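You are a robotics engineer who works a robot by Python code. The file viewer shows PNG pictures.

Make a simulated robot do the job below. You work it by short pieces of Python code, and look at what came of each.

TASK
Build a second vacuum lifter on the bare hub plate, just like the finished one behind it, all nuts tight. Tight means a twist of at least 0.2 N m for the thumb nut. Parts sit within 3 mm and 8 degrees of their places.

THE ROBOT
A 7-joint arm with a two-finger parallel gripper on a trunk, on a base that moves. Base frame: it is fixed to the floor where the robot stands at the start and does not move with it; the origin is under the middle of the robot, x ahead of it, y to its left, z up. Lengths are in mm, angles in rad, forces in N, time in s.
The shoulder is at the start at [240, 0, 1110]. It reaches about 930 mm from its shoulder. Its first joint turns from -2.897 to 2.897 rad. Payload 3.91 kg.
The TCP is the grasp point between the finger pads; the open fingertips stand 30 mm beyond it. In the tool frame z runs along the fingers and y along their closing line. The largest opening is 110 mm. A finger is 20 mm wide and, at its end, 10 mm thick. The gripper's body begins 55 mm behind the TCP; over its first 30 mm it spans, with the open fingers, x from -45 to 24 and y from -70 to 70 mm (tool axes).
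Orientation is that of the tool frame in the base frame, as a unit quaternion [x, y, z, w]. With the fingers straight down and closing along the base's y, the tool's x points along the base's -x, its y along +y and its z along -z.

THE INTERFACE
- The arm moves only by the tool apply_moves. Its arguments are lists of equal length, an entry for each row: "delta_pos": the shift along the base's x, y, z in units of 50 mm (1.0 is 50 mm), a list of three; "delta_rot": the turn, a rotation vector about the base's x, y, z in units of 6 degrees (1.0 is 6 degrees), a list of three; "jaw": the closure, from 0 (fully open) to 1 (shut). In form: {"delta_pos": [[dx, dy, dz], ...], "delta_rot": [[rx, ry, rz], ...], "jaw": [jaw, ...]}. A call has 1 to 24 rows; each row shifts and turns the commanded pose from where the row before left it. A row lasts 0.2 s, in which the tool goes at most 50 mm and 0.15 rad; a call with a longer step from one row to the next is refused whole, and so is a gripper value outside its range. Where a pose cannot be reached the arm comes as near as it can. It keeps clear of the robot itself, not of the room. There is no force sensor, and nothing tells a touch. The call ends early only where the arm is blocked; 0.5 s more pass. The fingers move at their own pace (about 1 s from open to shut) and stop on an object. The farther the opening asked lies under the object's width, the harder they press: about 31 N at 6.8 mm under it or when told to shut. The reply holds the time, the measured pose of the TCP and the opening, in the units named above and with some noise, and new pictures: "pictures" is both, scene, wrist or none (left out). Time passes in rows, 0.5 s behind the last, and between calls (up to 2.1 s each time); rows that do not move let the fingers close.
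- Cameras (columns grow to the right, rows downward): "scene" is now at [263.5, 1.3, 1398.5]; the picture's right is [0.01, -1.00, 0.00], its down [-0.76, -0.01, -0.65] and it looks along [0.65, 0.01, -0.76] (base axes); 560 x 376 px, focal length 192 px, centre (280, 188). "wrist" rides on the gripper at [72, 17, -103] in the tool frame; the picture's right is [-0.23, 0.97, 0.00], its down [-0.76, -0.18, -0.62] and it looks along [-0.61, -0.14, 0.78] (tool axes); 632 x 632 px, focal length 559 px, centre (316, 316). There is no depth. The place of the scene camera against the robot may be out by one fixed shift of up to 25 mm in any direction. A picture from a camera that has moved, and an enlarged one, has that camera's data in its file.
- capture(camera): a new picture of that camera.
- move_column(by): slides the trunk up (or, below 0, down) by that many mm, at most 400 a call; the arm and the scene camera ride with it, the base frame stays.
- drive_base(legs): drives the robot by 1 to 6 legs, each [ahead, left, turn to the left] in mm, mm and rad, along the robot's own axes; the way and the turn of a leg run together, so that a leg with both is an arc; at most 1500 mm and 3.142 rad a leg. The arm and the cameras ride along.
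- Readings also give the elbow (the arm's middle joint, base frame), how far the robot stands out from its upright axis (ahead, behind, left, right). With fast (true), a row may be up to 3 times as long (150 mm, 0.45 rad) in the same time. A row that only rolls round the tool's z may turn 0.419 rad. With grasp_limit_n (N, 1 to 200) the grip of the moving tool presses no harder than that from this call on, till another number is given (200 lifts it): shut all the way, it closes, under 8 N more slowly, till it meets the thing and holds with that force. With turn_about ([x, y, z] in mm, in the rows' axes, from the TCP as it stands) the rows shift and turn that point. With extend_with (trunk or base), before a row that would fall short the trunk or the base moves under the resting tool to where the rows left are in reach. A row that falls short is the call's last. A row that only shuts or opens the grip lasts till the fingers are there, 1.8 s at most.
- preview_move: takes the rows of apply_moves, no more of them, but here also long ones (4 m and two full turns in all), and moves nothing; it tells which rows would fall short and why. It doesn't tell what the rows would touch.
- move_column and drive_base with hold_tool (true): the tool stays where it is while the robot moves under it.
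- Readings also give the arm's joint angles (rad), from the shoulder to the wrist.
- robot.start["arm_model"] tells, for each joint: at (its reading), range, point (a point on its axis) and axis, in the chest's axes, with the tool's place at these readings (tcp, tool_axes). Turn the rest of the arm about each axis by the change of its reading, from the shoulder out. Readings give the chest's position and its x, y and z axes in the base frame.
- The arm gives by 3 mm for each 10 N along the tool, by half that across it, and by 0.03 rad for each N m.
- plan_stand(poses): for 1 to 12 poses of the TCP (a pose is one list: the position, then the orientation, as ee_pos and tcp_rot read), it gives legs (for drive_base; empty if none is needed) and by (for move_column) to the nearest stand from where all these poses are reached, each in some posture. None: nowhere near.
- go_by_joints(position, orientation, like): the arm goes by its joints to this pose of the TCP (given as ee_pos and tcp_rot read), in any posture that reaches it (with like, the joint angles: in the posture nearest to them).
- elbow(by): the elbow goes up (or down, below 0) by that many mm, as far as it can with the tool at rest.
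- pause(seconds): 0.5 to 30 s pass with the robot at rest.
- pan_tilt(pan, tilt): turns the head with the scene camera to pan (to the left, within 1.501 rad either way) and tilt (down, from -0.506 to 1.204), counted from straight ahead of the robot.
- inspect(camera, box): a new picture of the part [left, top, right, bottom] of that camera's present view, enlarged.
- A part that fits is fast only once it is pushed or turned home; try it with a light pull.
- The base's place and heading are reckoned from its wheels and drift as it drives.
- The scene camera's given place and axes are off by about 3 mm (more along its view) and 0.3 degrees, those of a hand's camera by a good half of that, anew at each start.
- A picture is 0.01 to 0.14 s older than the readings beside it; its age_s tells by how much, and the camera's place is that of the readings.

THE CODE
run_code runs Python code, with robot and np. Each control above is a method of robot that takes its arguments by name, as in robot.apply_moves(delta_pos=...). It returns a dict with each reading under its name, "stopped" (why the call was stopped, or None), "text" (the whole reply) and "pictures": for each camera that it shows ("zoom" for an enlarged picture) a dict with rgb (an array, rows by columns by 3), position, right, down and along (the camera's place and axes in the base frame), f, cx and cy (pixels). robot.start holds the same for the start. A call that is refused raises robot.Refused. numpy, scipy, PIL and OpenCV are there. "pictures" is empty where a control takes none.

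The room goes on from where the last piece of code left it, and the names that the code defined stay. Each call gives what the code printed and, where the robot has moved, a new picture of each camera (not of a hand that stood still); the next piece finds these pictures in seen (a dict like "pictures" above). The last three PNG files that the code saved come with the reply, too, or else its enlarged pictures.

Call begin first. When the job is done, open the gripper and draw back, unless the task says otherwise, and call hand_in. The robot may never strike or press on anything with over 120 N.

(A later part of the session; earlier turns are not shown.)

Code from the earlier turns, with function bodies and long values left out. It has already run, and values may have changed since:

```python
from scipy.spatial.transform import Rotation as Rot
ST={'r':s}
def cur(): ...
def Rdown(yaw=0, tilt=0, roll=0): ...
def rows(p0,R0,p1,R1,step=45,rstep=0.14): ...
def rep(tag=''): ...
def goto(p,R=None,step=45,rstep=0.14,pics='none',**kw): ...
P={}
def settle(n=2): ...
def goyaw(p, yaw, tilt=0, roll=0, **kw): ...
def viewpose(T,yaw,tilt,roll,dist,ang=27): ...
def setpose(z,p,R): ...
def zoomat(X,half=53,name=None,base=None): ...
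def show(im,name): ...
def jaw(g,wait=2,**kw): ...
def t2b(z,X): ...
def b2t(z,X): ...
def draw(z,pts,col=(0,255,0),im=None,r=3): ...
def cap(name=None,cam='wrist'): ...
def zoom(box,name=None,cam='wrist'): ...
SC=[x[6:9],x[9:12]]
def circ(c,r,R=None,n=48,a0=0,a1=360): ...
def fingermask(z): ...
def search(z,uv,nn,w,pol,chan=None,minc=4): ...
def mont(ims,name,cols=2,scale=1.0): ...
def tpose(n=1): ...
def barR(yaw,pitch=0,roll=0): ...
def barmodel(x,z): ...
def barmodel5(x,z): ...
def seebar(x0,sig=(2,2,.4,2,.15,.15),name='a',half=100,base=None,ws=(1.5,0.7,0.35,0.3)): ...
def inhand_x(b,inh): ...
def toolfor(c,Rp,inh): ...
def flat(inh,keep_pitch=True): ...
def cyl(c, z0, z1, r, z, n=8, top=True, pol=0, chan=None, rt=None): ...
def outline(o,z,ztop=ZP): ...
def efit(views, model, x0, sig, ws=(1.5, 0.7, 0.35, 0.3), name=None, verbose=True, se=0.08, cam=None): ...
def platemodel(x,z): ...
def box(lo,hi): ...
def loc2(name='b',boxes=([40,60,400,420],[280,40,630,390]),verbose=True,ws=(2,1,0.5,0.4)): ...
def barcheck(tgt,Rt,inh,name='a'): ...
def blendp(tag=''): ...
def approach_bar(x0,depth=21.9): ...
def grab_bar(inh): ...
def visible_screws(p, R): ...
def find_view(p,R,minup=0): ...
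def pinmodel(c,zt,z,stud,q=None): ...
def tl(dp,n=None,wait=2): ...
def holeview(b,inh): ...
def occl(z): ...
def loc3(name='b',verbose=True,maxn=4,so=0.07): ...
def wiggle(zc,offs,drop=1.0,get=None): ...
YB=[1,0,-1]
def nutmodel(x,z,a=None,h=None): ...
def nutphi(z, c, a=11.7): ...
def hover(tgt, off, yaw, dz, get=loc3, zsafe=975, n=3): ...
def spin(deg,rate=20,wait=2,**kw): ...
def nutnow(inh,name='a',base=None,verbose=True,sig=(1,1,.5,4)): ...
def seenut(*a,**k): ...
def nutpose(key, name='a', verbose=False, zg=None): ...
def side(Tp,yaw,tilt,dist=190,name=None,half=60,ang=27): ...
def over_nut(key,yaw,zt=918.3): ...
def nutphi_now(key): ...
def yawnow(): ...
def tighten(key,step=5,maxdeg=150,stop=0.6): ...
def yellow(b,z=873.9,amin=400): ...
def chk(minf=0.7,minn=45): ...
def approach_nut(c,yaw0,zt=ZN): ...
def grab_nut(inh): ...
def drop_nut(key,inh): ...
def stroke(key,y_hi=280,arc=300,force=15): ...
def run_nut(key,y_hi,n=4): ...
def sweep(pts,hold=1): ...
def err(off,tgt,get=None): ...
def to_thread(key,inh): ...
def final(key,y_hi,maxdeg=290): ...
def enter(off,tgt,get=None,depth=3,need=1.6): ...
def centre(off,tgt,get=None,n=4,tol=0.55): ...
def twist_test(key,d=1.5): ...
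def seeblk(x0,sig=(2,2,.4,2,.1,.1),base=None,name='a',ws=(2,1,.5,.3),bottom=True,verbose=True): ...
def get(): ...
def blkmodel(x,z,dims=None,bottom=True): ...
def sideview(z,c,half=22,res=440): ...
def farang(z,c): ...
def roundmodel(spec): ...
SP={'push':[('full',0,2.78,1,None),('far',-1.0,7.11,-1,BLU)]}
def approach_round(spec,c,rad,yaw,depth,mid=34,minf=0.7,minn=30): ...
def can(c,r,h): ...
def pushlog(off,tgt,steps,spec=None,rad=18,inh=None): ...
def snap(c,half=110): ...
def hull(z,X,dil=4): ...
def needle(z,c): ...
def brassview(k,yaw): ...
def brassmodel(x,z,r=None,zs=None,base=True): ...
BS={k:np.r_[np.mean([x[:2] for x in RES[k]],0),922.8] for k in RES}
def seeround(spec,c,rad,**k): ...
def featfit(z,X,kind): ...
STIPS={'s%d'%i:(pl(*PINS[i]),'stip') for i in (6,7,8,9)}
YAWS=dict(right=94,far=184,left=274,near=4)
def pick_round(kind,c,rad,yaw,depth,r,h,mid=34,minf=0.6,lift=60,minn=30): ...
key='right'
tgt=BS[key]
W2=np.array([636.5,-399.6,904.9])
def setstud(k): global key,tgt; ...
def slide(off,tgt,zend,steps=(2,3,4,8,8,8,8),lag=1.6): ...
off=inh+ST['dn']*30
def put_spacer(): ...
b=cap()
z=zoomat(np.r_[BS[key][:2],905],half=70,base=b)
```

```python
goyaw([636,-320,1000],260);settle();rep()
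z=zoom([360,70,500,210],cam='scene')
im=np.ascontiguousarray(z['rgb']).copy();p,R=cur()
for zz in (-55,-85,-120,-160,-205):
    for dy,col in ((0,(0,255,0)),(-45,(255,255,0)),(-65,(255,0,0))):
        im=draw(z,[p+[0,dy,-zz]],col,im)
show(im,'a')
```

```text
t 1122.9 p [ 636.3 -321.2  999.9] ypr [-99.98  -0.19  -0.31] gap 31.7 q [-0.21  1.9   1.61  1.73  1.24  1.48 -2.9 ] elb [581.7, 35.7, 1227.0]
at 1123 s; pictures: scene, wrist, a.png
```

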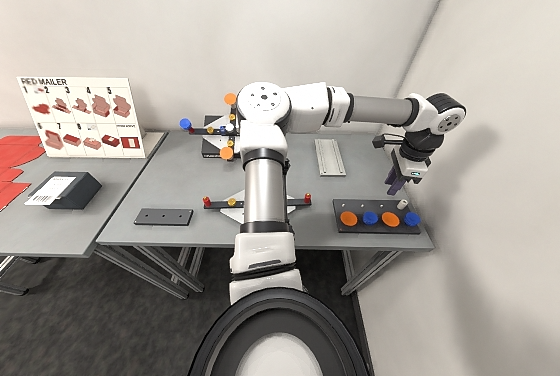

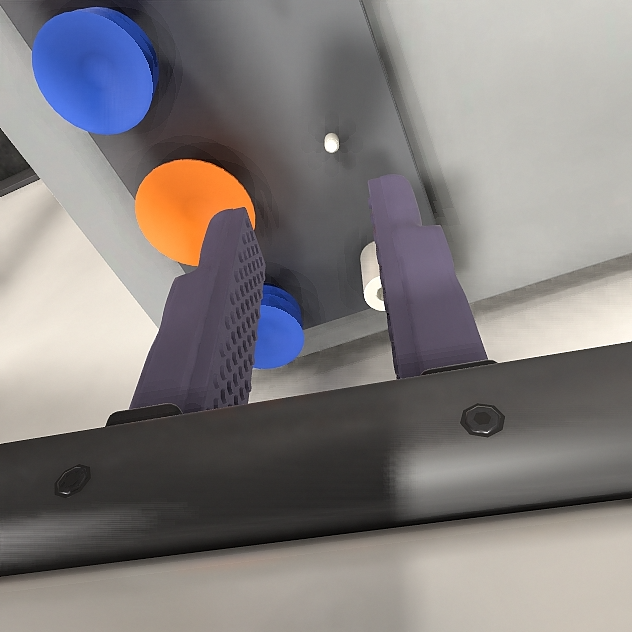

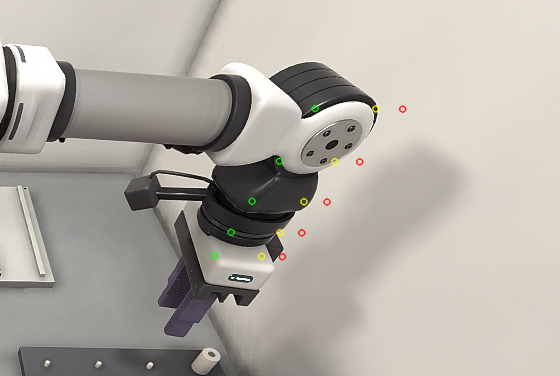

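```python
goto([W2[0],-370,985],Rdown(260),step=15);settle();rep()
goto([W2[0],-390,965],Rdown(260),step=8);settle();rep()
goto([W2[0],W2[1],W2[2]+53],Rdown(260),step=5);settle();rep()
z=zoom([390,70,530,240],cam='scene');show(z['rgb'],'a')
```

```text
t 1124.6 p [ 639.  -368.7  983.8] ypr [-99.98  -0.07   0.09] gap 31.7 q [-0.07  1.88  1.67  1.61  1.27  1.47 -2.91] elb [582.4, -11.3, 1214.8]
 t 1126.3 p [ 634.4 -390.2  965.5] ypr [-99.98  -0.09  -0.07] gap 31.7 q [-0.    1.85  1.7   1.57  1.29  1.45 -2.93] elb [582.0, -34.3, 1202.0]
 t 1127.8 p [ 637.2 -399.6  958.5] ypr [-99.98  -0.09  -0.07] gap 31.7 q [ 0.03  1.84  1.71  1.54  1.3   1.44 -2.92] elb [588.6, -44.1, 1198.7]
at 1128 s; pictures: scene, wrist, a.png
```

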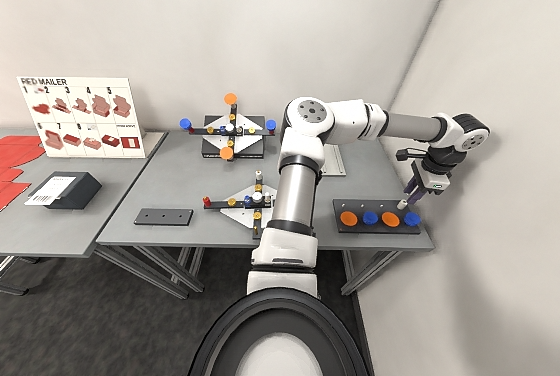

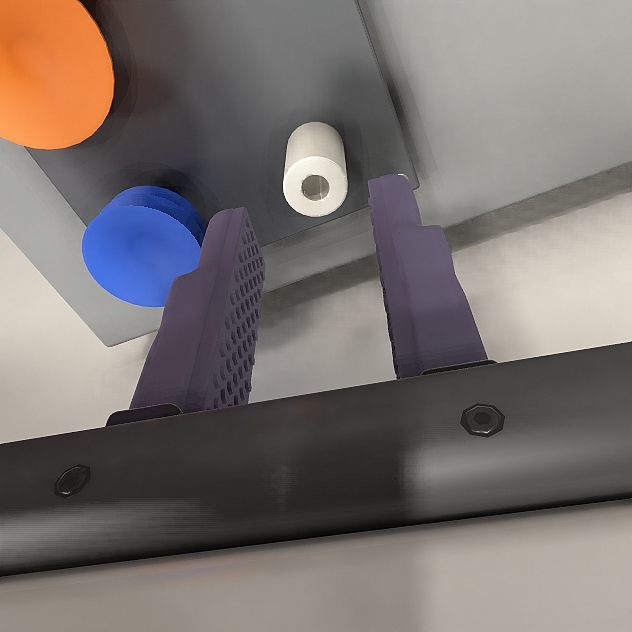

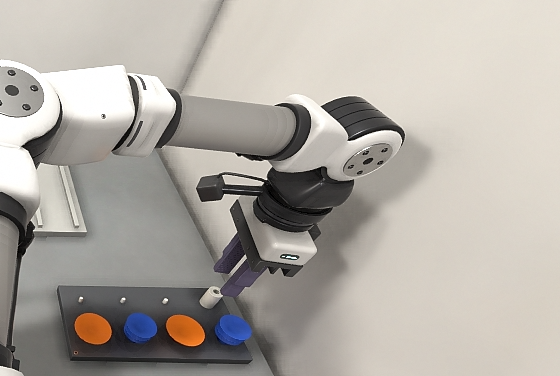

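```python
inh=pick_round('spacer',W2,18,260,14,10.3,30)
off=inh+ST['dn']*30;print(inh,off);rep()
goto([636,-330,1020],Rdown(260),step=20);rep()
```

```text
part [ 637.6  -399.47  904.96] inl 138/140 in tool [-0.22  0.37 52.67]
part [ 637.87 -399.36  905.01] inl 133/140 in tool [ 0.85 -0.02 33.59]
part [ 637.9  -399.29  905.16] inl 133/140 in tool [ 0.92  0.   33.44]
part [ 637.9  -399.29  905.16] inl 133/140 in tool [ 0.92  0.   33.44]
part [ 637.93 -399.06  905.02] inl 125/137 in tool [ 0.3  -0.07 14.04]
fine: left [-0.    0.31 -0.04] [-0.01  0.05  0.09] after 1
before [ 0.3  -0.07 14.04]
gap 18.6
part [ 638.68 -398.27  920.38] inl 84/89 in tool [ 0.23  0.28 13.96]
[ 0.23  0.28 13.96] [ 0.26  0.27 43.96]
 t 1134.9 p [ 636.8 -397.9  995.2] ypr [-99.98  -0.09  -0.07] gap 18.6 q [ 0.02  1.88  1.66  1.52  1.26  1.5  -2.91] elb [580.4, -42.9, 1212.1]
 t 1136.2 p [ 637.4 -331.3 1018.7] ypr [-99.98  -0.07   0.09] gap 18.6 q [-0.18  1.93  1.59  1.69  1.22  1.51 -2.89] elb [577.8, 25.2, 1233.4]
at 1136 s; pictures: scene, wrist, a.png, c.png
```

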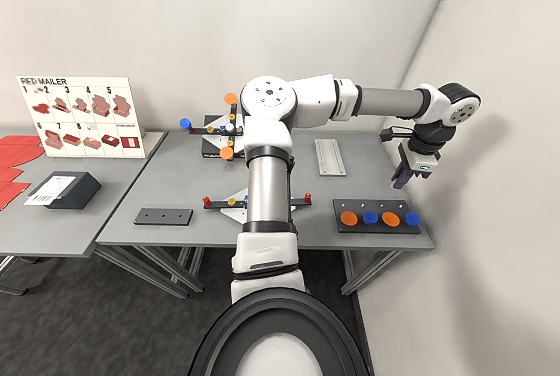

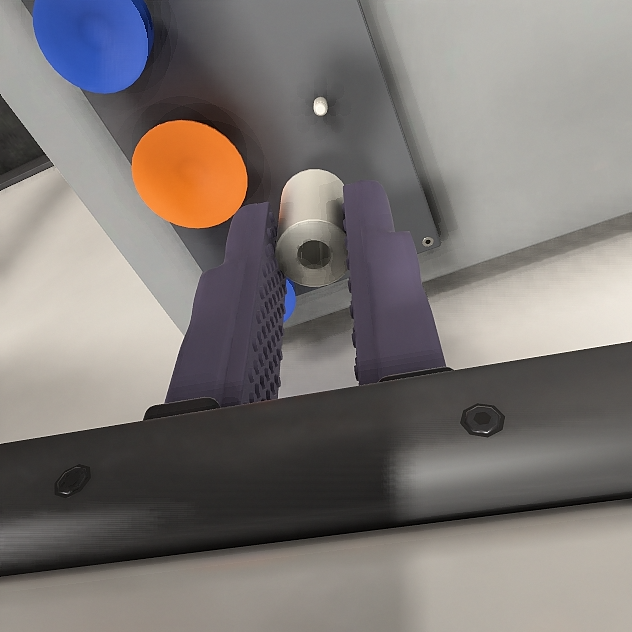

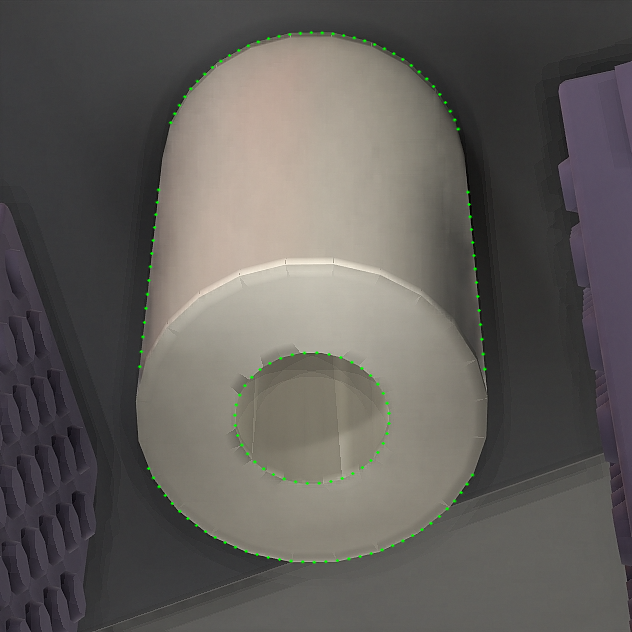

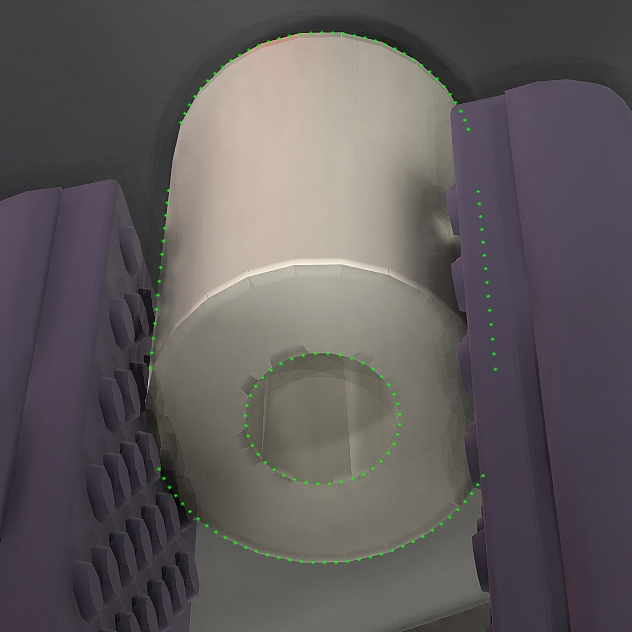

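```python
setstud('near');YAWS['near']=184
goyaw([620,-150,1020],260);goyaw([570,30,1020],184);rep()
b=hover(tgt,off,YAWS[key],6,zsafe=1010);rep()
```

```text
t 1140.1 p [ 570.2   29.5 1019.9] ypr [-175.99    0.45    0.36] gap 18.6 q [-1.27  1.7   1.27  2.33  1.27  1.69 -1.16] elb [375.4, 330.3, 1168.9]
loc3 ['b'] [0.01] [524.62  73.67 987.36] [-176.37   -0.16    0.16] corr [ 0.34  0.21 -0.11]
loc3 ['b'] [0.0] [524.69  73.84 971.97] [-175.93   -0.19    0.16] corr [-0.07  0.04  0.03]
loc3 ['b'] [0.01] [524.62  74.84 972.95] [-175.95   -0.21    0.14] corr [-0.    0.27  0.02]
loc3 ['b'] [0.01] [524.7   73.22 973.1 ] [-175.98   -0.19    0.11] corr [ 0.15  0.26 -0.04]
fine: left [-0.38  0.13 -0.34] [ 0.12 -0.18 -0.02] after 3
point err [ 0.24 -0.22  6.34]
 t 1144.9 p [524.1  72.6 973.5] ypr [-175.99   -0.23    0.11] gap 18.6 q [-1.5   1.69  1.36  2.47  1.33  1.61 -1.06] elb [297.8, 354.6, 1155.4]
at 1145 s; pictures: scene, wrist, b.png
```

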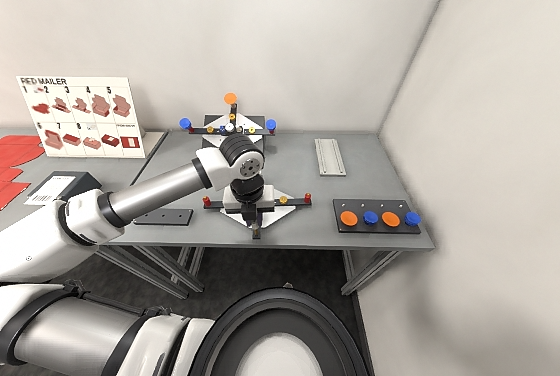

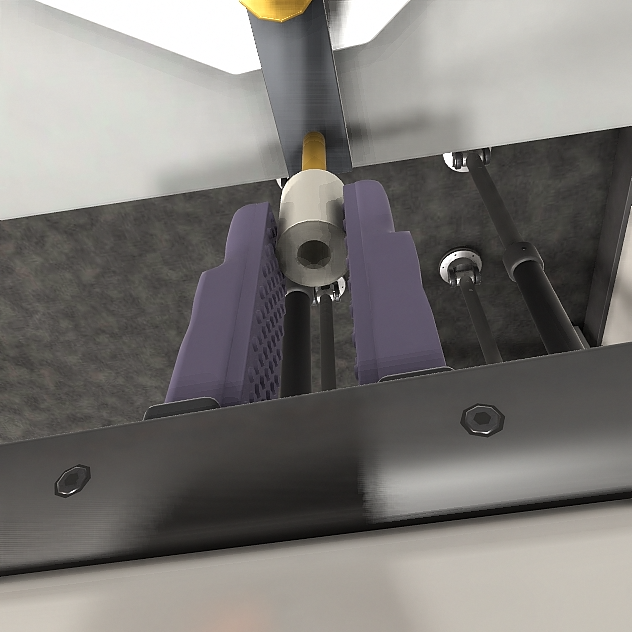

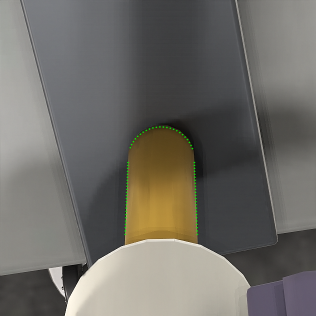

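```python
ok=put_spacer();rep()
```

```text
err [-0.03 -0.21  2.58] tool [524.46  73.26 969.33] [-175.89   -0.24    0.14] n 1
err [-0.03 -0.21  2.58] tool [524.47  73.26 969.33] [-175.89   -0.24    0.14] n 1
err [ 0.2  -0.23 -1.79] tool [524.59  73.23 964.97] [-175.98   -0.09    0.13] n 1
entered True
err [ 0.2  -0.23 -1.79] tool [524.59  73.23 964.97] [-175.98   -0.09    0.13] n 1
err [ 0.57  0.33 -3.75] tool [524.98  73.86 963.01] [-175.99   -0.13    0.24] n 1
err [ 0.82 -0.23 -6.48] tool [525.27  73.24 960.27] [-175.95   -0.17    0.15] n 0
err [  0.45   0.27 -11.02] tool [524.91  73.69 955.74] [-175.92   -0.19    0.09] n 0
err [  0.4    0.22 -19.26] tool [524.85  73.68 947.5 ] [-175.91   -0.18    0.13] n 0
err [  0.36  -0.41 -26.14] tool [524.8   73.06 940.62] [-176.01   -0.16    0.14] n 0
err [  0.31   0.02 -34.  ] tool [524.6   73.52 932.75] [-175.88    0.03    0.19] n 0
err [ -0.52  -0.65 -35.98] tool [523.88  72.86 930.77] [-175.84   -0.12    0.2 ] n 0
slid True
cmd -1 err [ -0.06  -0.26 -37.48] n 0 [-175.89   -0.19    0.2 ] gap 18.6 
cmd -2 err [  0.38  -0.49 -37.54] n 0 [-175.84   -0.19    0.14] gap 18.6 
cmd -3 err [  0.24  -0.28 -37.17] n 0 [-175.96    0.      0.28] gap 18.6 
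cmd -4 err [  0.25  -0.39 -36.96] n 0 [-175.9    -0.06    0.11] gap 18.6 
cmd -5 err [  0.99  -0.86 -36.82] n 0 [-175.91   -0.03    0.1 ] gap 18.6 
 t 1155.7 p [525.7  72.4 930.2] ypr [-175.87    0.      0.  ] gap 18.6 q [-1.5   1.64  1.5   2.49  1.47  1.55 -1.06] elb [299.7, 357.1, 1137.5]
at 1156 s; pictures: scene, wrist, d.png
```

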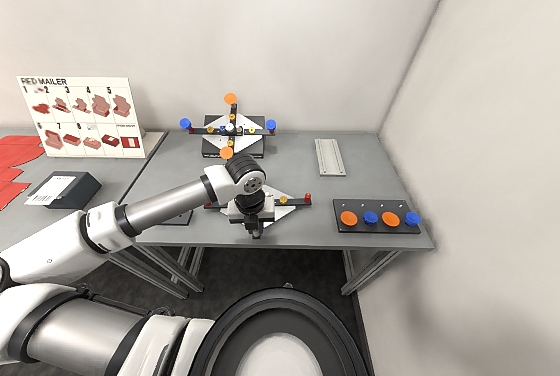

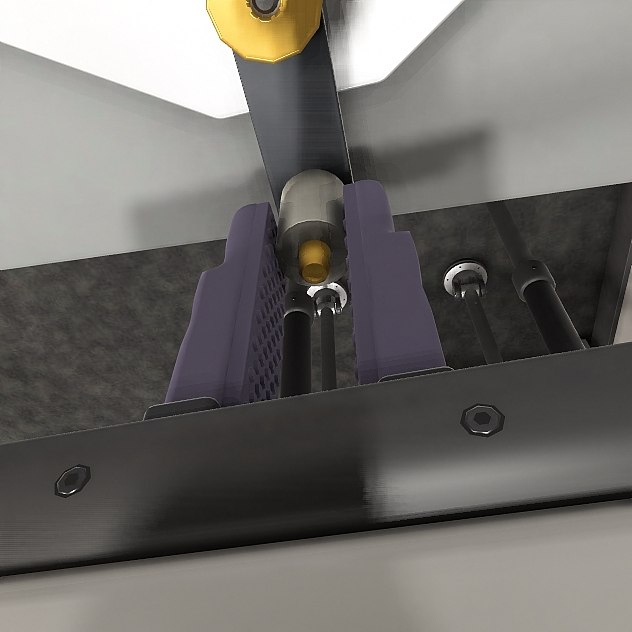

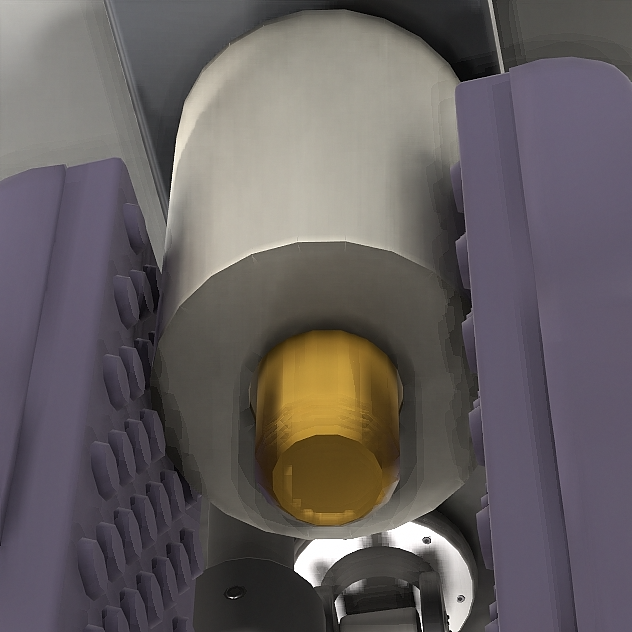

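```python
tl((0,0,3),1);print(jaw(32,3));tl((0,0,15),3);b=cap();z=zoomat(np.r_[BS[key][:2],905],half=70,base=b);show(z['rgb'],'d')
tl((0,0,75));ST['held']=[]
goyaw([640,-200,1030],180);jaw(90,2);rep()
Tp=np.array([575.5,-240,888])
p=viewpose(Tp,180,-50,0,230,27);print(p)
p0,R0=cur();a,b_=rows(p0,R0,p,Rdown(180,-50))
print(robot.preview_move(delta_pos=a,delta_rot=b_,jaw=[0.2]*len(a))['text'])
```

```text
32.6
 t 1164.2 p [ 640.  -200.  1029.2] ypr [179.77   0.11  -0.  ] gap 89.3 q [-0.55  1.91  1.47  1.94  1.22  1.54 -1.39] elb [547.2, 144.5, 1233.4]
[ 672.83 -250.4   928.32]
every row is in reach
at 1164 s; pictures: scene, wrist, d.png
```

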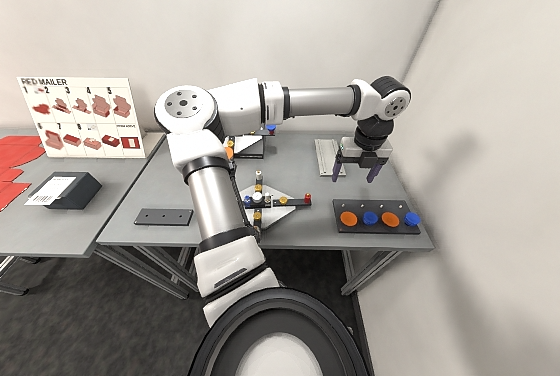

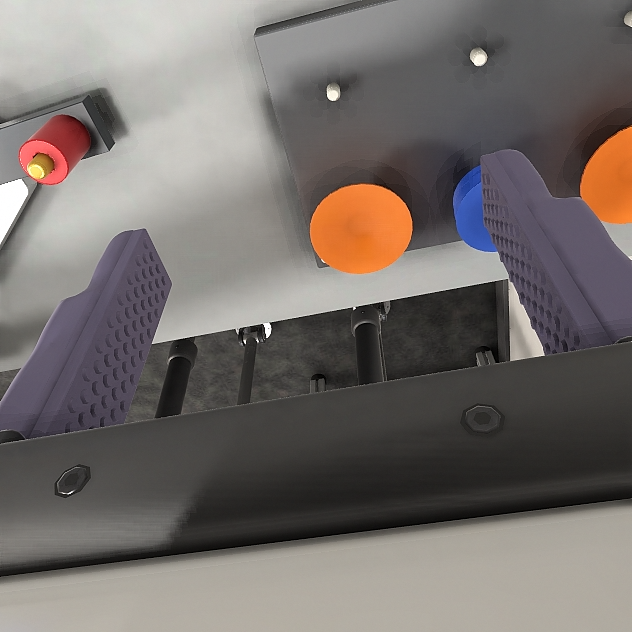

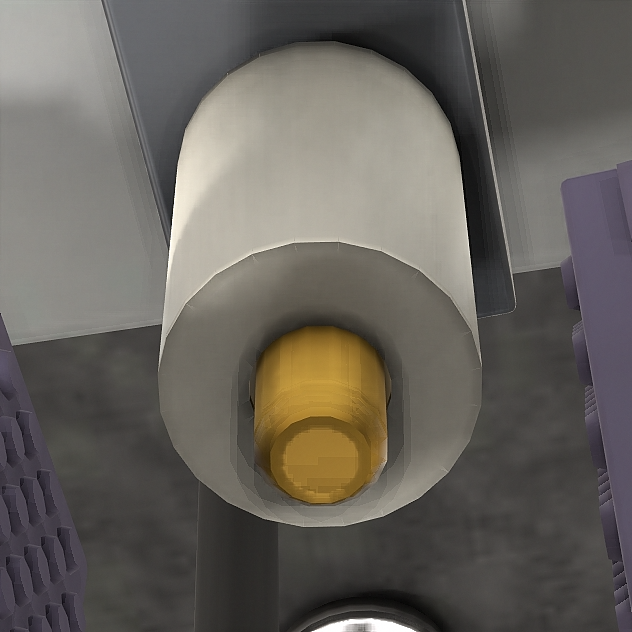

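```python
goyaw([690,-250,990],180,-50,step=30);goyaw(p,180,-50,step=20);settle(3);rep()
b=cap();O1=np.array([575.5,-207,895.6]);B1=np.array([575.5,-272,905.9]);O2=np.array([575.5,-337,895.6]);B2=np.array([575.5,-401,905.9])
zo=zoomat(O1+[0,0,-8],half=75,base=b);zb=zoomat(B1+[0,0,-14],half=70,base=b);P['so']=zo;P['sb']=zb
mont([sideview(zo,[O1[0],O1[1],888],half=28,res=672),sideview(zb,[B1[0],B1[1],890],half=28,res=672)],'a')
```

```text
t 1167.9 p [ 673.4 -251.2  928.1] ypr [179.75 -49.8   -0.01] gap 89.3 q [-0.15  1.62  1.79  1.14  0.71  1.89 -1.02] elb [597.4, 17.7, 1117.4]
at 1168 s; pictures: scene, wrist, a.png
```

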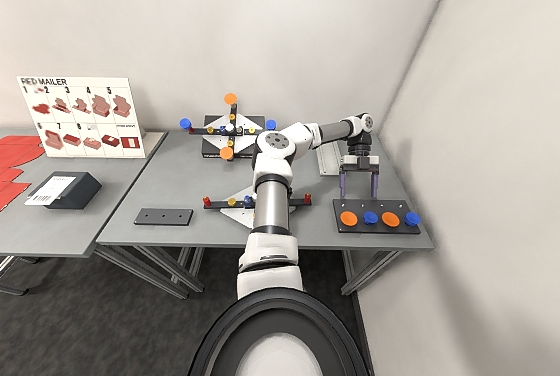

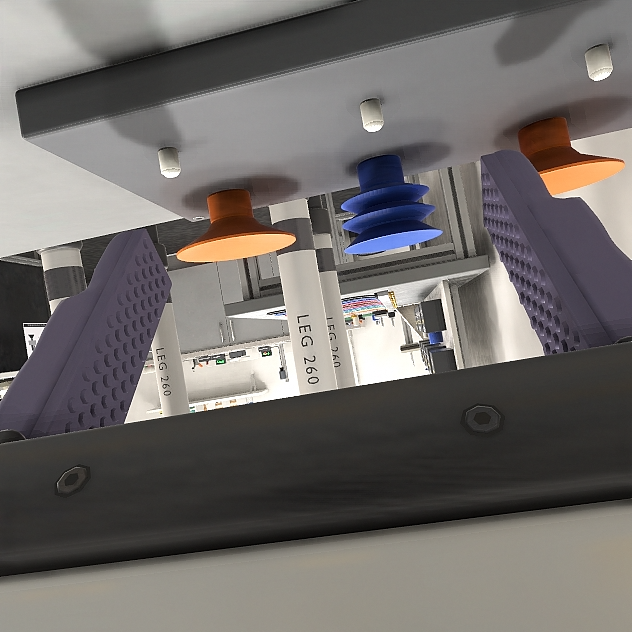

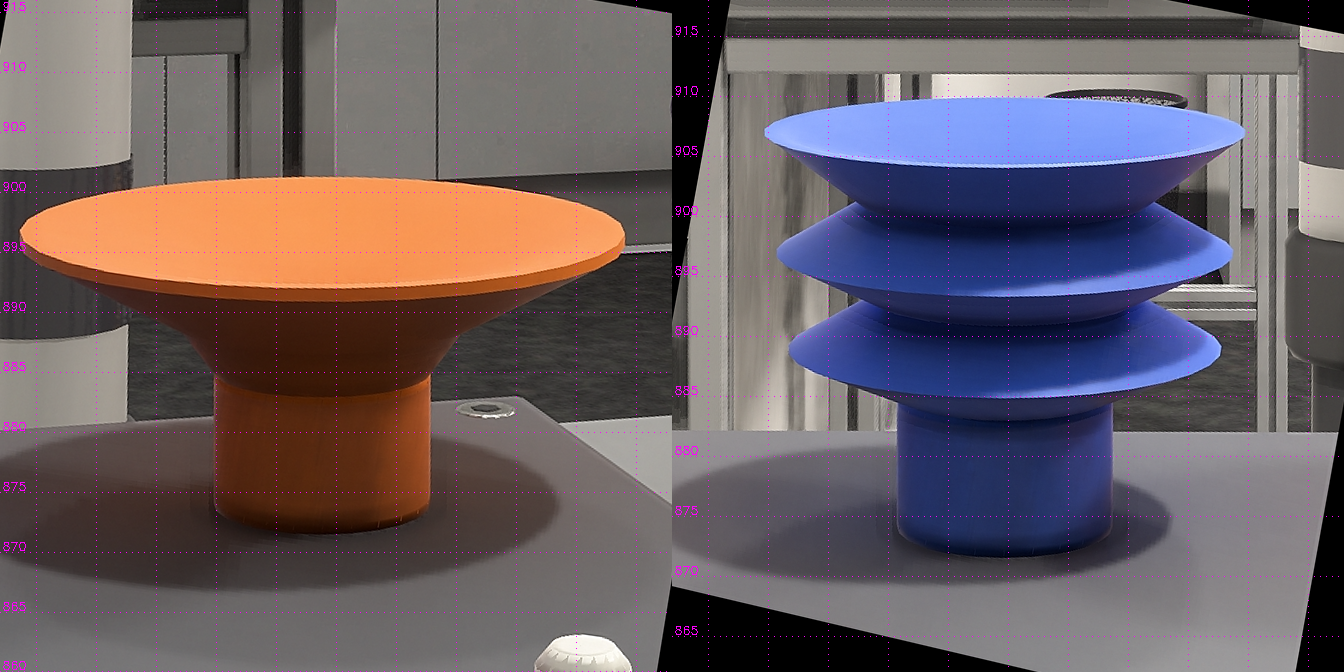

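```python
print(STIPS,SC,YB)
goyaw([690,-250,1000],180,-50,step=30);goyaw([600,-250,1000],94,0);jaw(54,2)
goto([B1[0],B1[1],907+55],Rdown(94),step=25);settle();rep()
b=cap();z=zoomat([B1[0],B1[1],903],half=95,base=b);show(z['rgb'],'a')
```

```text
{'s6': (array([695.57,  83.15, 897.65]), 'stip'), 's7': (array([579.84,  75.24, 897.65]), 'stip'), 's8': (array([631.91, 163.99, 897.65]), 'stip'), 's9': (array([643.51,  -5.61, 897.65]), 'stip')} [array([598.52, 124.63, 874.95]), array([676.9 ,  33.75, 874.95])] [1, 0, -1]
 t 1174.9 p [ 576.6 -272.6  961.1] ypr [94.13 -0.16 -0.01] gap 53.7 q [-0.35  1.79  1.55  2.04  1.37  1.49 -0.18] elb [580.6, 89.8, 1187.1]
at 1175 s; pictures: scene, wrist, a.png
```

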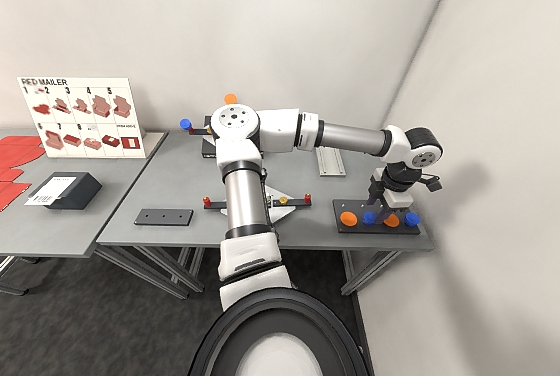

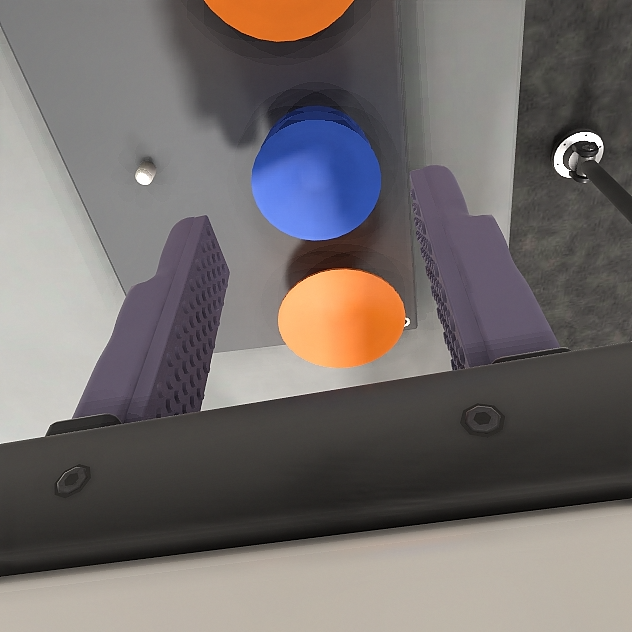

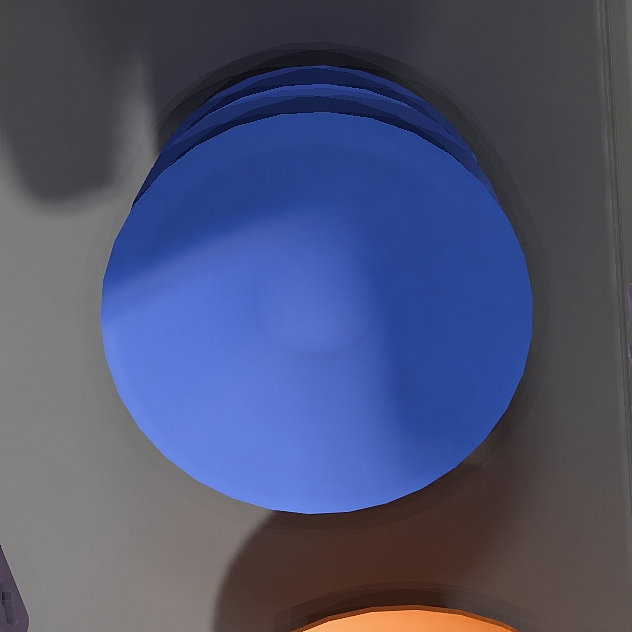

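```python
BL=[-1,0,1];OR=[1,0,-1]
zb2=z;zo2=zoomat([O1[0],O1[1],896],half=80,base=b)
for q in (zb2,zo2): 
    fingermask(q)
def mb(x,z):
    c=np.array(x[:3]);a=farang(z,c)
    m=[(circ(c,x[3],None,64),0,None)]
    m.append((circ(c+[0,0,x[4]],x[5],None,24,a+140,a+222),-1,BL))
    return m
zs=P['sb'];zs['fm']=np.zeros(zs['rgb'].shape[:2],bool)
x=efit([zb2],mb,[575.5,-272,907,20,-18,18],[3,3,.01,.5,1,.5],ws=(3,1.5,.7,.35,.25));i1=ST['ims'][0];print(x)
def mb2(x,z):
    c=np.array(x[:3]);a=farang(z,c)
    if z is zs: return [(circ(c,x[3],None,64),0,None),(circ(c+[0,0,x[4]],x[5],None,48,a+85,a+278),0,None),(circ(c+[0,0,x[6]],x[7],None,24,a+100,a+265),-1,BL)]+cyl(c,c[2]-30,c[2]-25,x[7],z,8,top=False,pol=-1,chan=BL)
    return mb(x,z)
x=efit([zb2,zs],mb2,np.r_[x,-32,9],[3,3,2,.5,1,.5,1,.3],ws=(1.5,.7,.35,.25));i2=ST['ims']
def mo(x,z):
    c=np.array(x[:3]);a=farang(z,c)
    m=[(circ(c,x[3],None,40,a-88,a+92),0,None),(circ(c,x[3],None,30,a+110,a+252),0,None)]
    if z is zs: m+=[(circ(c+[0,0,x[4]],x[5],None,24,a+100,a+265),-1,OR)]+cyl(c,c[2]-20,c[2]-14,x[5],z,8,top=False,pol=-1,chan=OR)
    return m
zs=P['so'];zs['fm']=np.zeros(zs['rgb'].shape[:2],bool)
x2=efit([zo2,zs],mo,[575.5,-208,896.8,25,-22,9],[3,3,2,.5,1,.3],ws=(2,1,.5,.35,.25));i3=ST['ims']
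mont(i2+i3,'a',cols=2,scale=0.9)
```

```text
fit [ 575.28 -272.81  907.     20.07  -18.17   17.95] n 88 inl 86 med 0.028
[ 575.28 -272.81  907.     20.07  -18.17   17.95]
fit [ 575.28 -272.79  907.09   20.07  -18.06   18.03  -33.07    8.46] n 215 inl 151 med 0.054
fit [ 575.41 -208.21  897.1    25.15  -22.89    8.97] n 180 inl 146 med 0.048
at 1175 s; pictures: a.png
```

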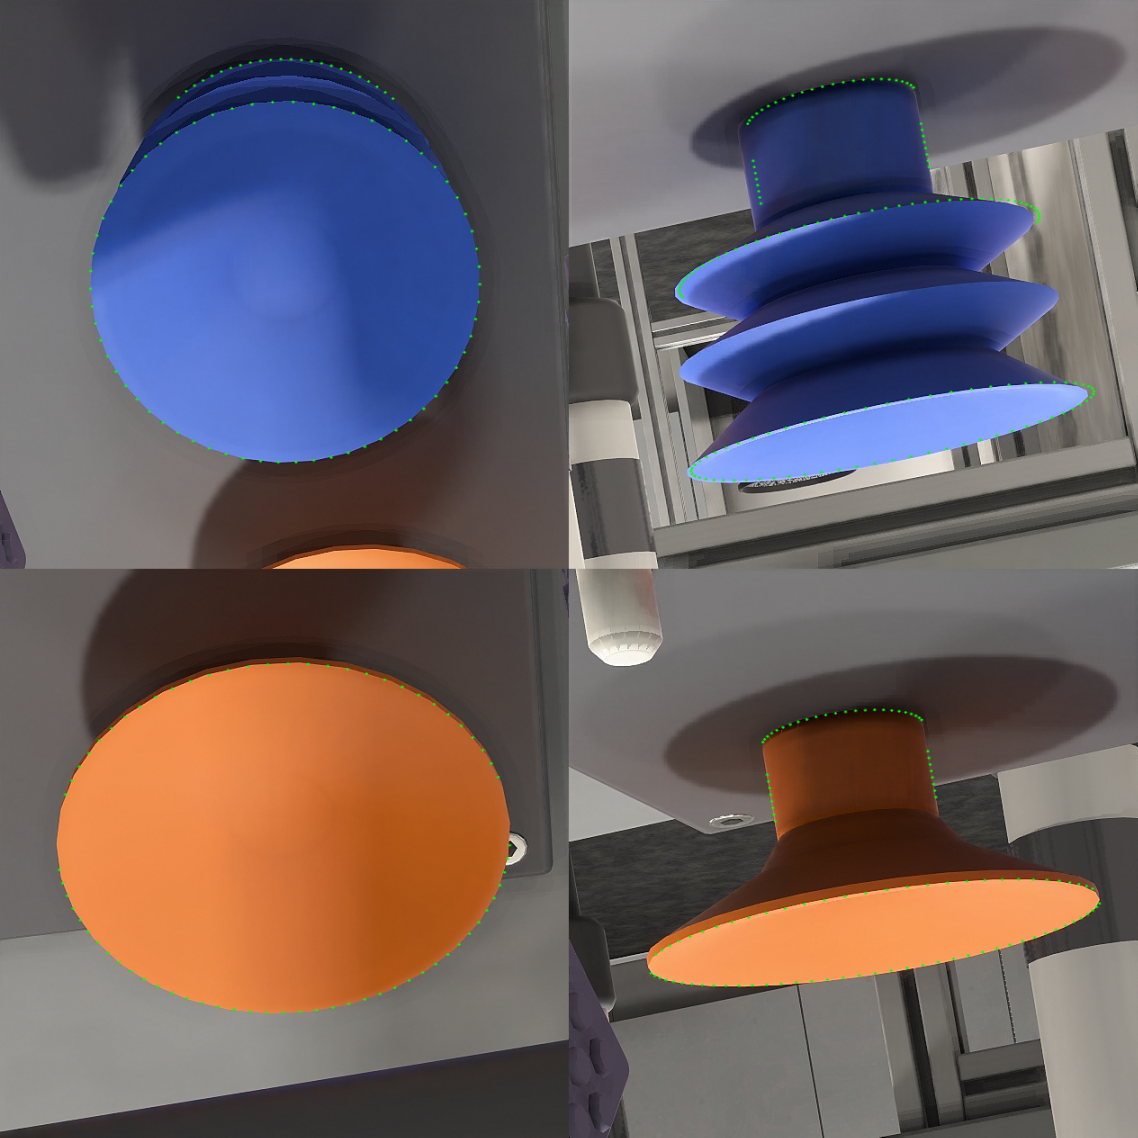

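```python
CUP={'blue':dict(R=20.05,H=32.2,ch=BL),'orange':dict(R=25.03,H=22.2,ch=OR)}
SP['blue']=[('full',0,20.05,-1,BL)];SP['orange']=[('full',0,25.03,-1,None)]
def cupmodel(kind):
    C=CUP[kind]
    def model(x,z):
        c=np.array(x[:3]);Rr=Rot.from_rotvec(np.radians([x[3],x[4],0]));a=farang(z,z['c0'])
        if kind=='blue':
            return [(circ(c,C['R'],Rr,96),-1,BL),(circ(c+Rr.apply([0,0,-18.1]),18.0,Rr,30,a+142,a+220),-1,BL)]
        return [(circ(c,C['R'],Rr,96),-1,[1,.5,-1])]
    return model
def seecup(kind,c,base=None,sig=(1.5,1.5,1.5,3,3),name='c',t0=(0,0),ws=(2,1,.5,.3,.25),verbose=True):
    b=base or cap();c=np.array(c,float);dep=(c-b['position'])@b['along']
    z=zoomat(c+[0,0,-3],max(53,int(559*(CUP[kind]['R']+5)/dep)),base=b);setpose(z,b['tp'],b['tR']);z['c0']=c
    h=ST['held'];ST['held']=[];fingermask(z);z['fm']=z['fm']|occl(z);ST['held']=h
    x=efit([z],cupmodel(kind),np.r_[c,t0],np.array(sig,float),name=name,ws=ws,verbose=False)
    ih=b2t(b,x[:3]);dn=b['tR'].inv().apply(Rot.from_rotvec(np.radians([x[3],x[4],0])).apply([0,0,-1]))
    if verbose: print('cup',x,'inl %d/%d'%(ST['inl'],ST['npts']),'in tool',ih,'axis deg',np.degrees(dn[:2]),'bottom',ih+dn*CUP[kind]['H'])
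    return x,ih,dn
B1=np.array([575.3,-272.8,907.1])
inh=approach_round(SP['blue'],B1,25,94,10,mid=36,minf=0.6,minn=25)
b=cap();x,ih0,dn0=seecup('blue',t2b(b,inh),b,name='a')
print('gap',jaw(0,3))
b=cap();x,ih,dn=seecup('blue',t2b(b,ih0),b,name='c')
```

```text
part [ 575.27 -272.84  907.1 ] inl 40/40 in tool [ 0.48  0.81 53.81]
part [ 575.56 -272.94  907.05] inl 36/40 in tool [ 0.65 -0.26 35.16]
part [ 575.59 -272.8   906.77] inl 40/40 in tool [ 0.51 -0.3  35.44]
part [ 575.17 -272.66  906.52] inl 39/40 in tool [ 0.57 -0.25 35.29]
part [ 575.17 -272.66  906.53] inl 39/40 in tool [ 0.57 -0.25 35.29]
part [ 575.14 -272.29  906.87] inl 38/39 in tool [ 0.51 -0.7  10.78]
part [ 575.3  -272.58  907.29] inl 39/40 in tool [0.28 0.29 9.81]
fine: left [-0.29 -0.28  0.19] [-0.13 -0.13 -0.05] after 2
cup [ 575.3  -272.56  907.24    0.2    -0.  ] inl 125/126 in tool [0.27 0.29 9.86] axis deg [-0.06 -0.14] bottom [ 0.23  0.21 42.06]
gap 38.2
cup [ 575.47 -272.57  907.35    0.2    -0.19] inl 95/95 in tool [0.28 0.07 9.81] axis deg [-0.05 -0.38] bottom [ 0.25 -0.14 42.01]
at 1180 s; pictures: scene, wrist, a.png, c.png
```

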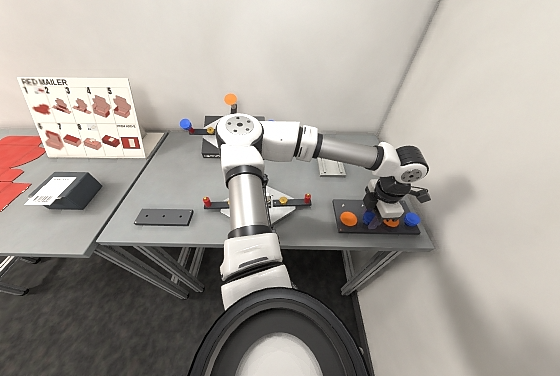

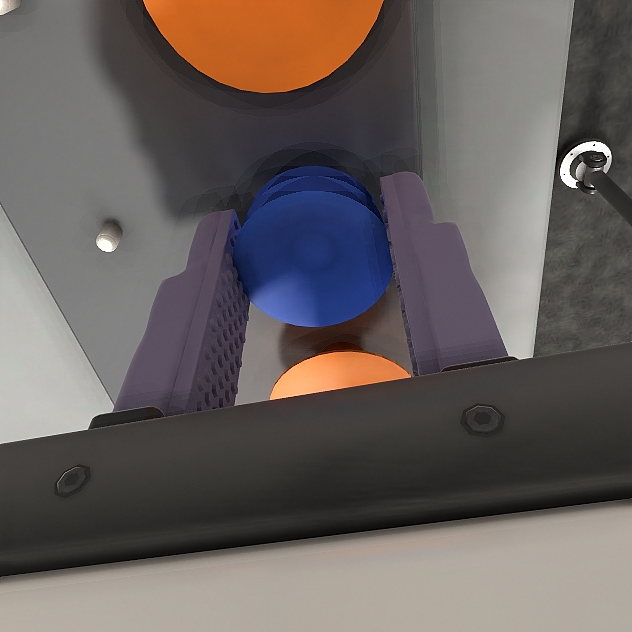

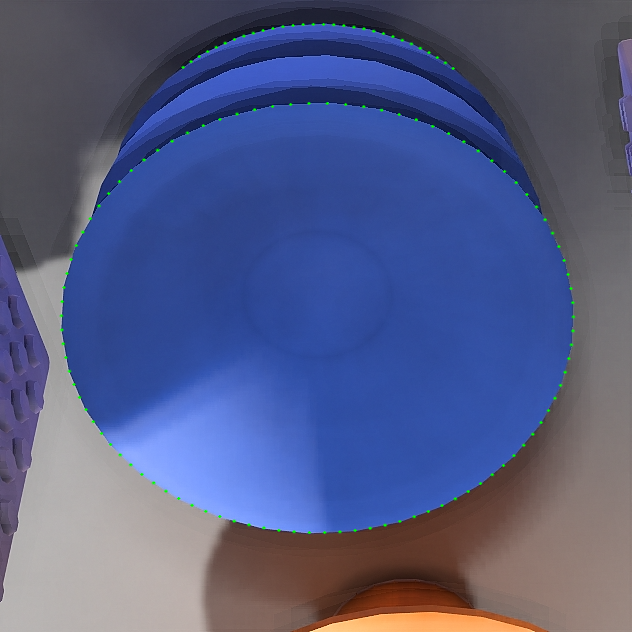

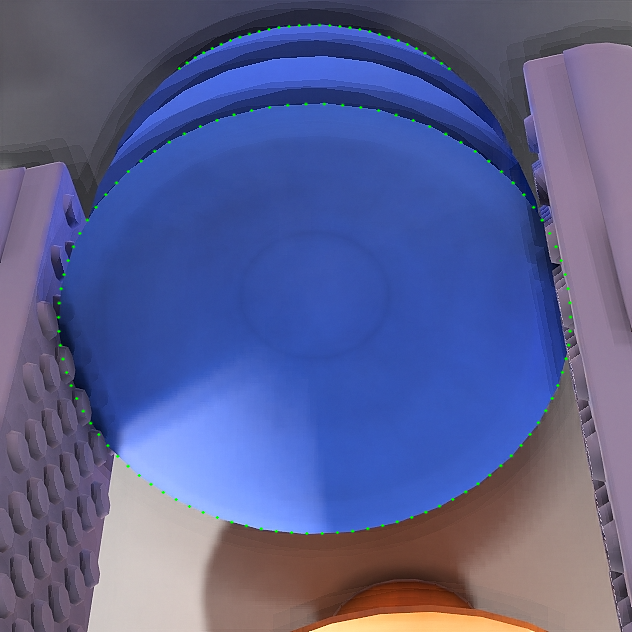

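```python
tl((0,0,3),3);b=cap();x,ih,dn=seecup('blue',t2b(b,ih),b,name=None)
tl((0,0,12),4);b=cap();x,ih,dn=seecup('blue',t2b(b,ih),b,name=None)
tl((0,0,80));b=cap();x,ih,dn=seecup('blue',t2b(b,ih),b,name='c');rep()
kind='blue';inh=ih;off=ih+dn*CUP[kind]['H']
def cuphull(kind,ih):
    C=CUP[kind];c=np.array(ih)
    H=circ(c,C['R']+.3,None,20)[0].tolist()+circ(c+[0,0,C['H']],9.3,None,12)[0].tolist()
    if kind=='blue': H+=circ(c+[0,0,18.1],18.3,None,20)[0].tolist()
    else: H+=circ(c+[0,0,1.1],C['R']+.3,None,20)[0].tolist()
    return H
ST['held']=[cuphull(kind,ih)]
```

```text
cup [ 575.45 -272.7   909.44    0.22   -0.23] inl 95/95 in tool [0.27 0.07 9.82] axis deg [-0.05 -0.37] bottom [ 0.24 -0.14 42.02]
cup [ 575.76 -272.4   921.84    0.22   -0.26] inl 96/96 in tool [0.25 0.06 9.86] axis deg [-0.06 -0.36] bottom [ 0.22 -0.14 42.06]
cup [ 575.76 -272.1  1000.69    0.23   -0.21] inl 97/97 in tool [0.2  0.05 9.96] axis deg [-0.09 -0.36] bottom [ 0.15 -0.15 42.16]
 t 1184.4 p [ 576.5 -272.3 1010.3] ypr [93.97 -0.16 -0.01] gap 38.2 q [-0.36  1.84  1.45  2.01  1.27  1.56 -0.16] elb [576.9, 89.7, 1207.4]
at 1184 s; pictures: scene, wrist, c.png
```

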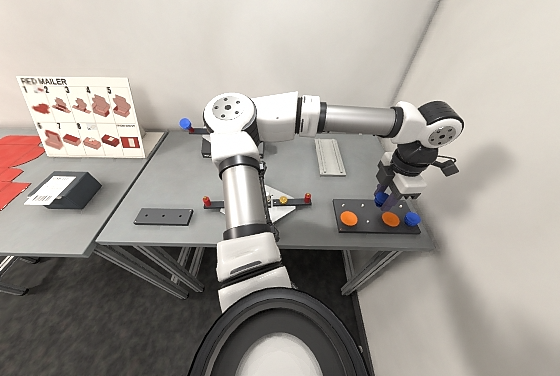

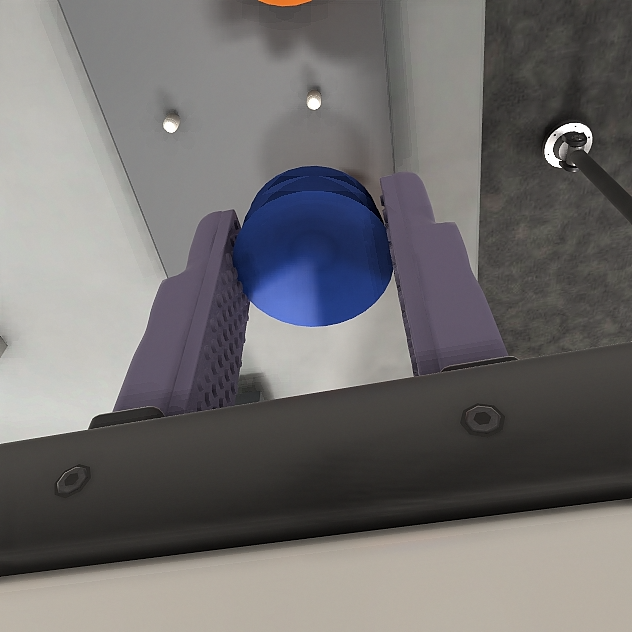

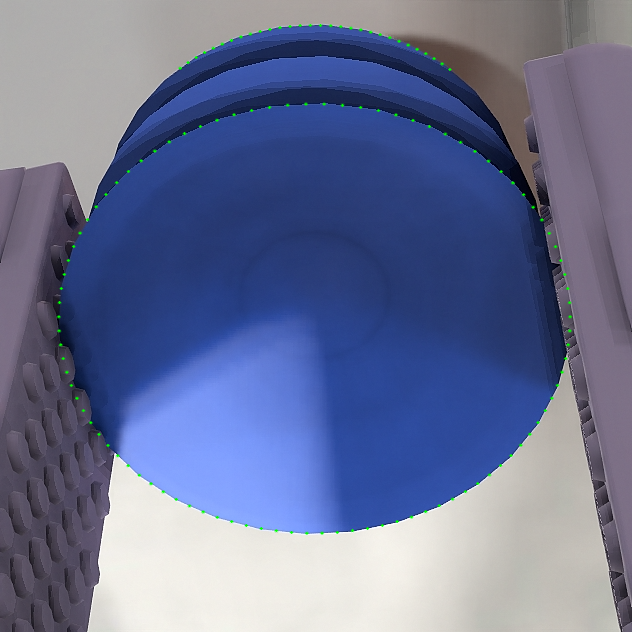

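```python
setstud('right');YAWS['right']=94
R=Rdown(94);p=tgt-R.apply(off)
goyaw([p[0],p[1],1025],94);settle(3);rep()
b=cap();z=zoomat(np.r_[tgt[:2],905],half=53,base=b);fingermask(z);z['fm']=z['fm']|occl(z)
show(draw(z,[np.r_[tgt[:2],924.0]]+list(circ(np.r_[tgt[:2],914.6],10,None,24)[0])),'a')
```

```text
t 1186.6 p [ 648.2  -84.1 1026.4] ypr [94.46  0.21  0.74] gap 38.2 q [-0.85  1.78  1.37  2.04  1.28  1.65  0.27] elb [496.7, 242.5, 1190.1]
at 1187 s; pictures: scene, wrist, a.png
```

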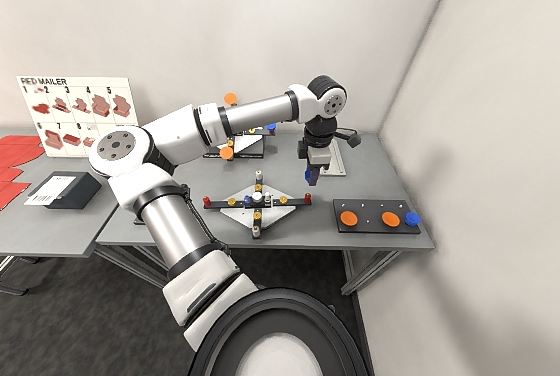

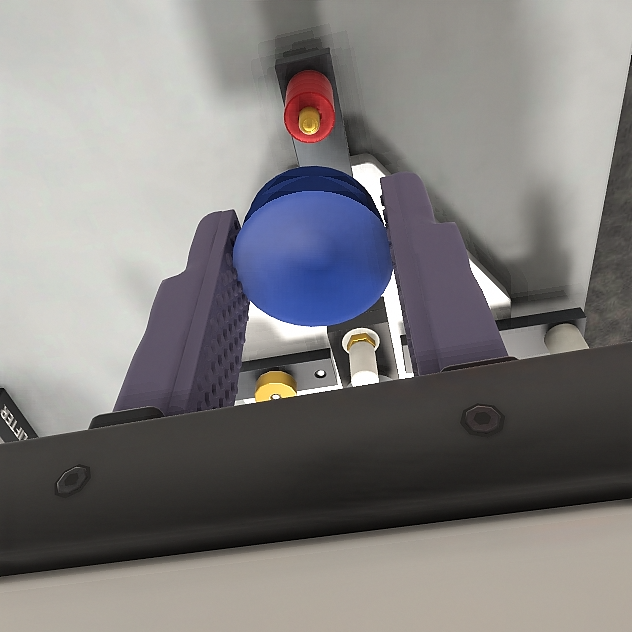

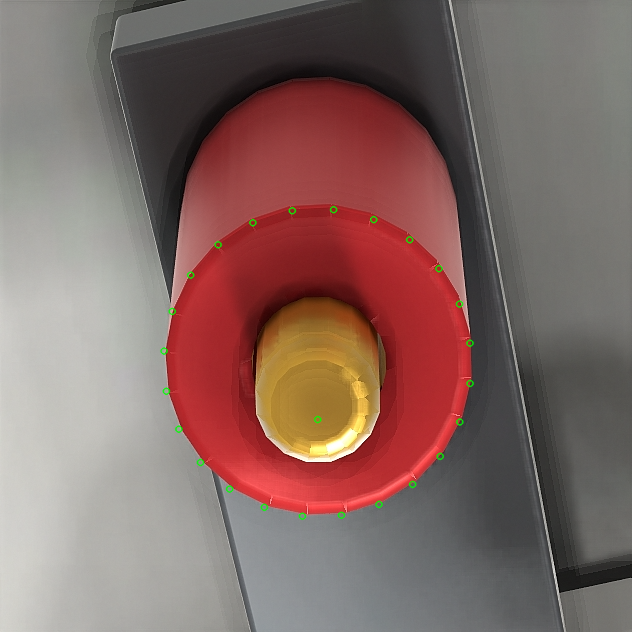

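```python
ZST=914.6
def spmodel(c,z,top=True):
    c=np.array([c[0],c[1],ZST]);a=farang(z,c)
    m=cyl(c,ZST-26,ZST-3,9.95,z,14,top=False,pol=0)+[(circ(c+[0,0,-29.7],9.95,None,36,a+110,a+252),0,None)]
    if top: m.append((circ(c+[0,0,-.4],9.95,None,36,a-70,a+72),0,None))
    return m
def studmodel(c,zt,z):
    c=np.array([c[0],c[1],zt]);a=farang(z,c)
    return cyl(c,ZST+1,zt-1.5,3.97,z,10,top=False,pol=0)+[(circ(c+[0,0,-1.2],3.97,None,24,a-75,a+78),0,None)]
def seestud(b=None,zt=923.0,szt=.05):
    b=b or cap();c=np.array(BS[key]);z=zoomat(np.r_[c[:2],905],half=53,base=b);fingermask(z);z['fm']=z['fm']|occl(z)
    x1=efit([z],lambda x,z:spmodel(x,z),c[:2],[2,2],ws=(2,1,.5,.3,.25));i1=ST['ims'][0]
    x2=efit([z],lambda x,z:studmodel(x,x[2],z),np.r_[x1,zt],[.5,.5,szt],ws=(1,.5,.3,.25));mont([i1,ST['ims'][0]],'a')
    print('spacer-stud',x1-x2[:2]);return x1,x2
x1,x2=seestud(b,szt=1)
_ff3=featfit
def featfit(z,X,kind):
    if kind=='spacer':
        x=efit([z],lambda x,z:spmodel(x,z,False),X[:2],[1.5,1.5],ws=(1.5,.7,.3,.25),verbose=False)
        return np.array([x[0],x[1],X[2]]),ST['inl']/max(1,ST['npts']),ST['npts']
    return _ff3(z,X,kind)
```

```text
fit [647.84 -85.87] n 100 inl 99 med 0.022
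fit [647.92 -86.14 922.57] n 44 inl 44 med 0.008
spacer-stud [-0.09  0.28]
at 1187 s; pictures: a.png
```

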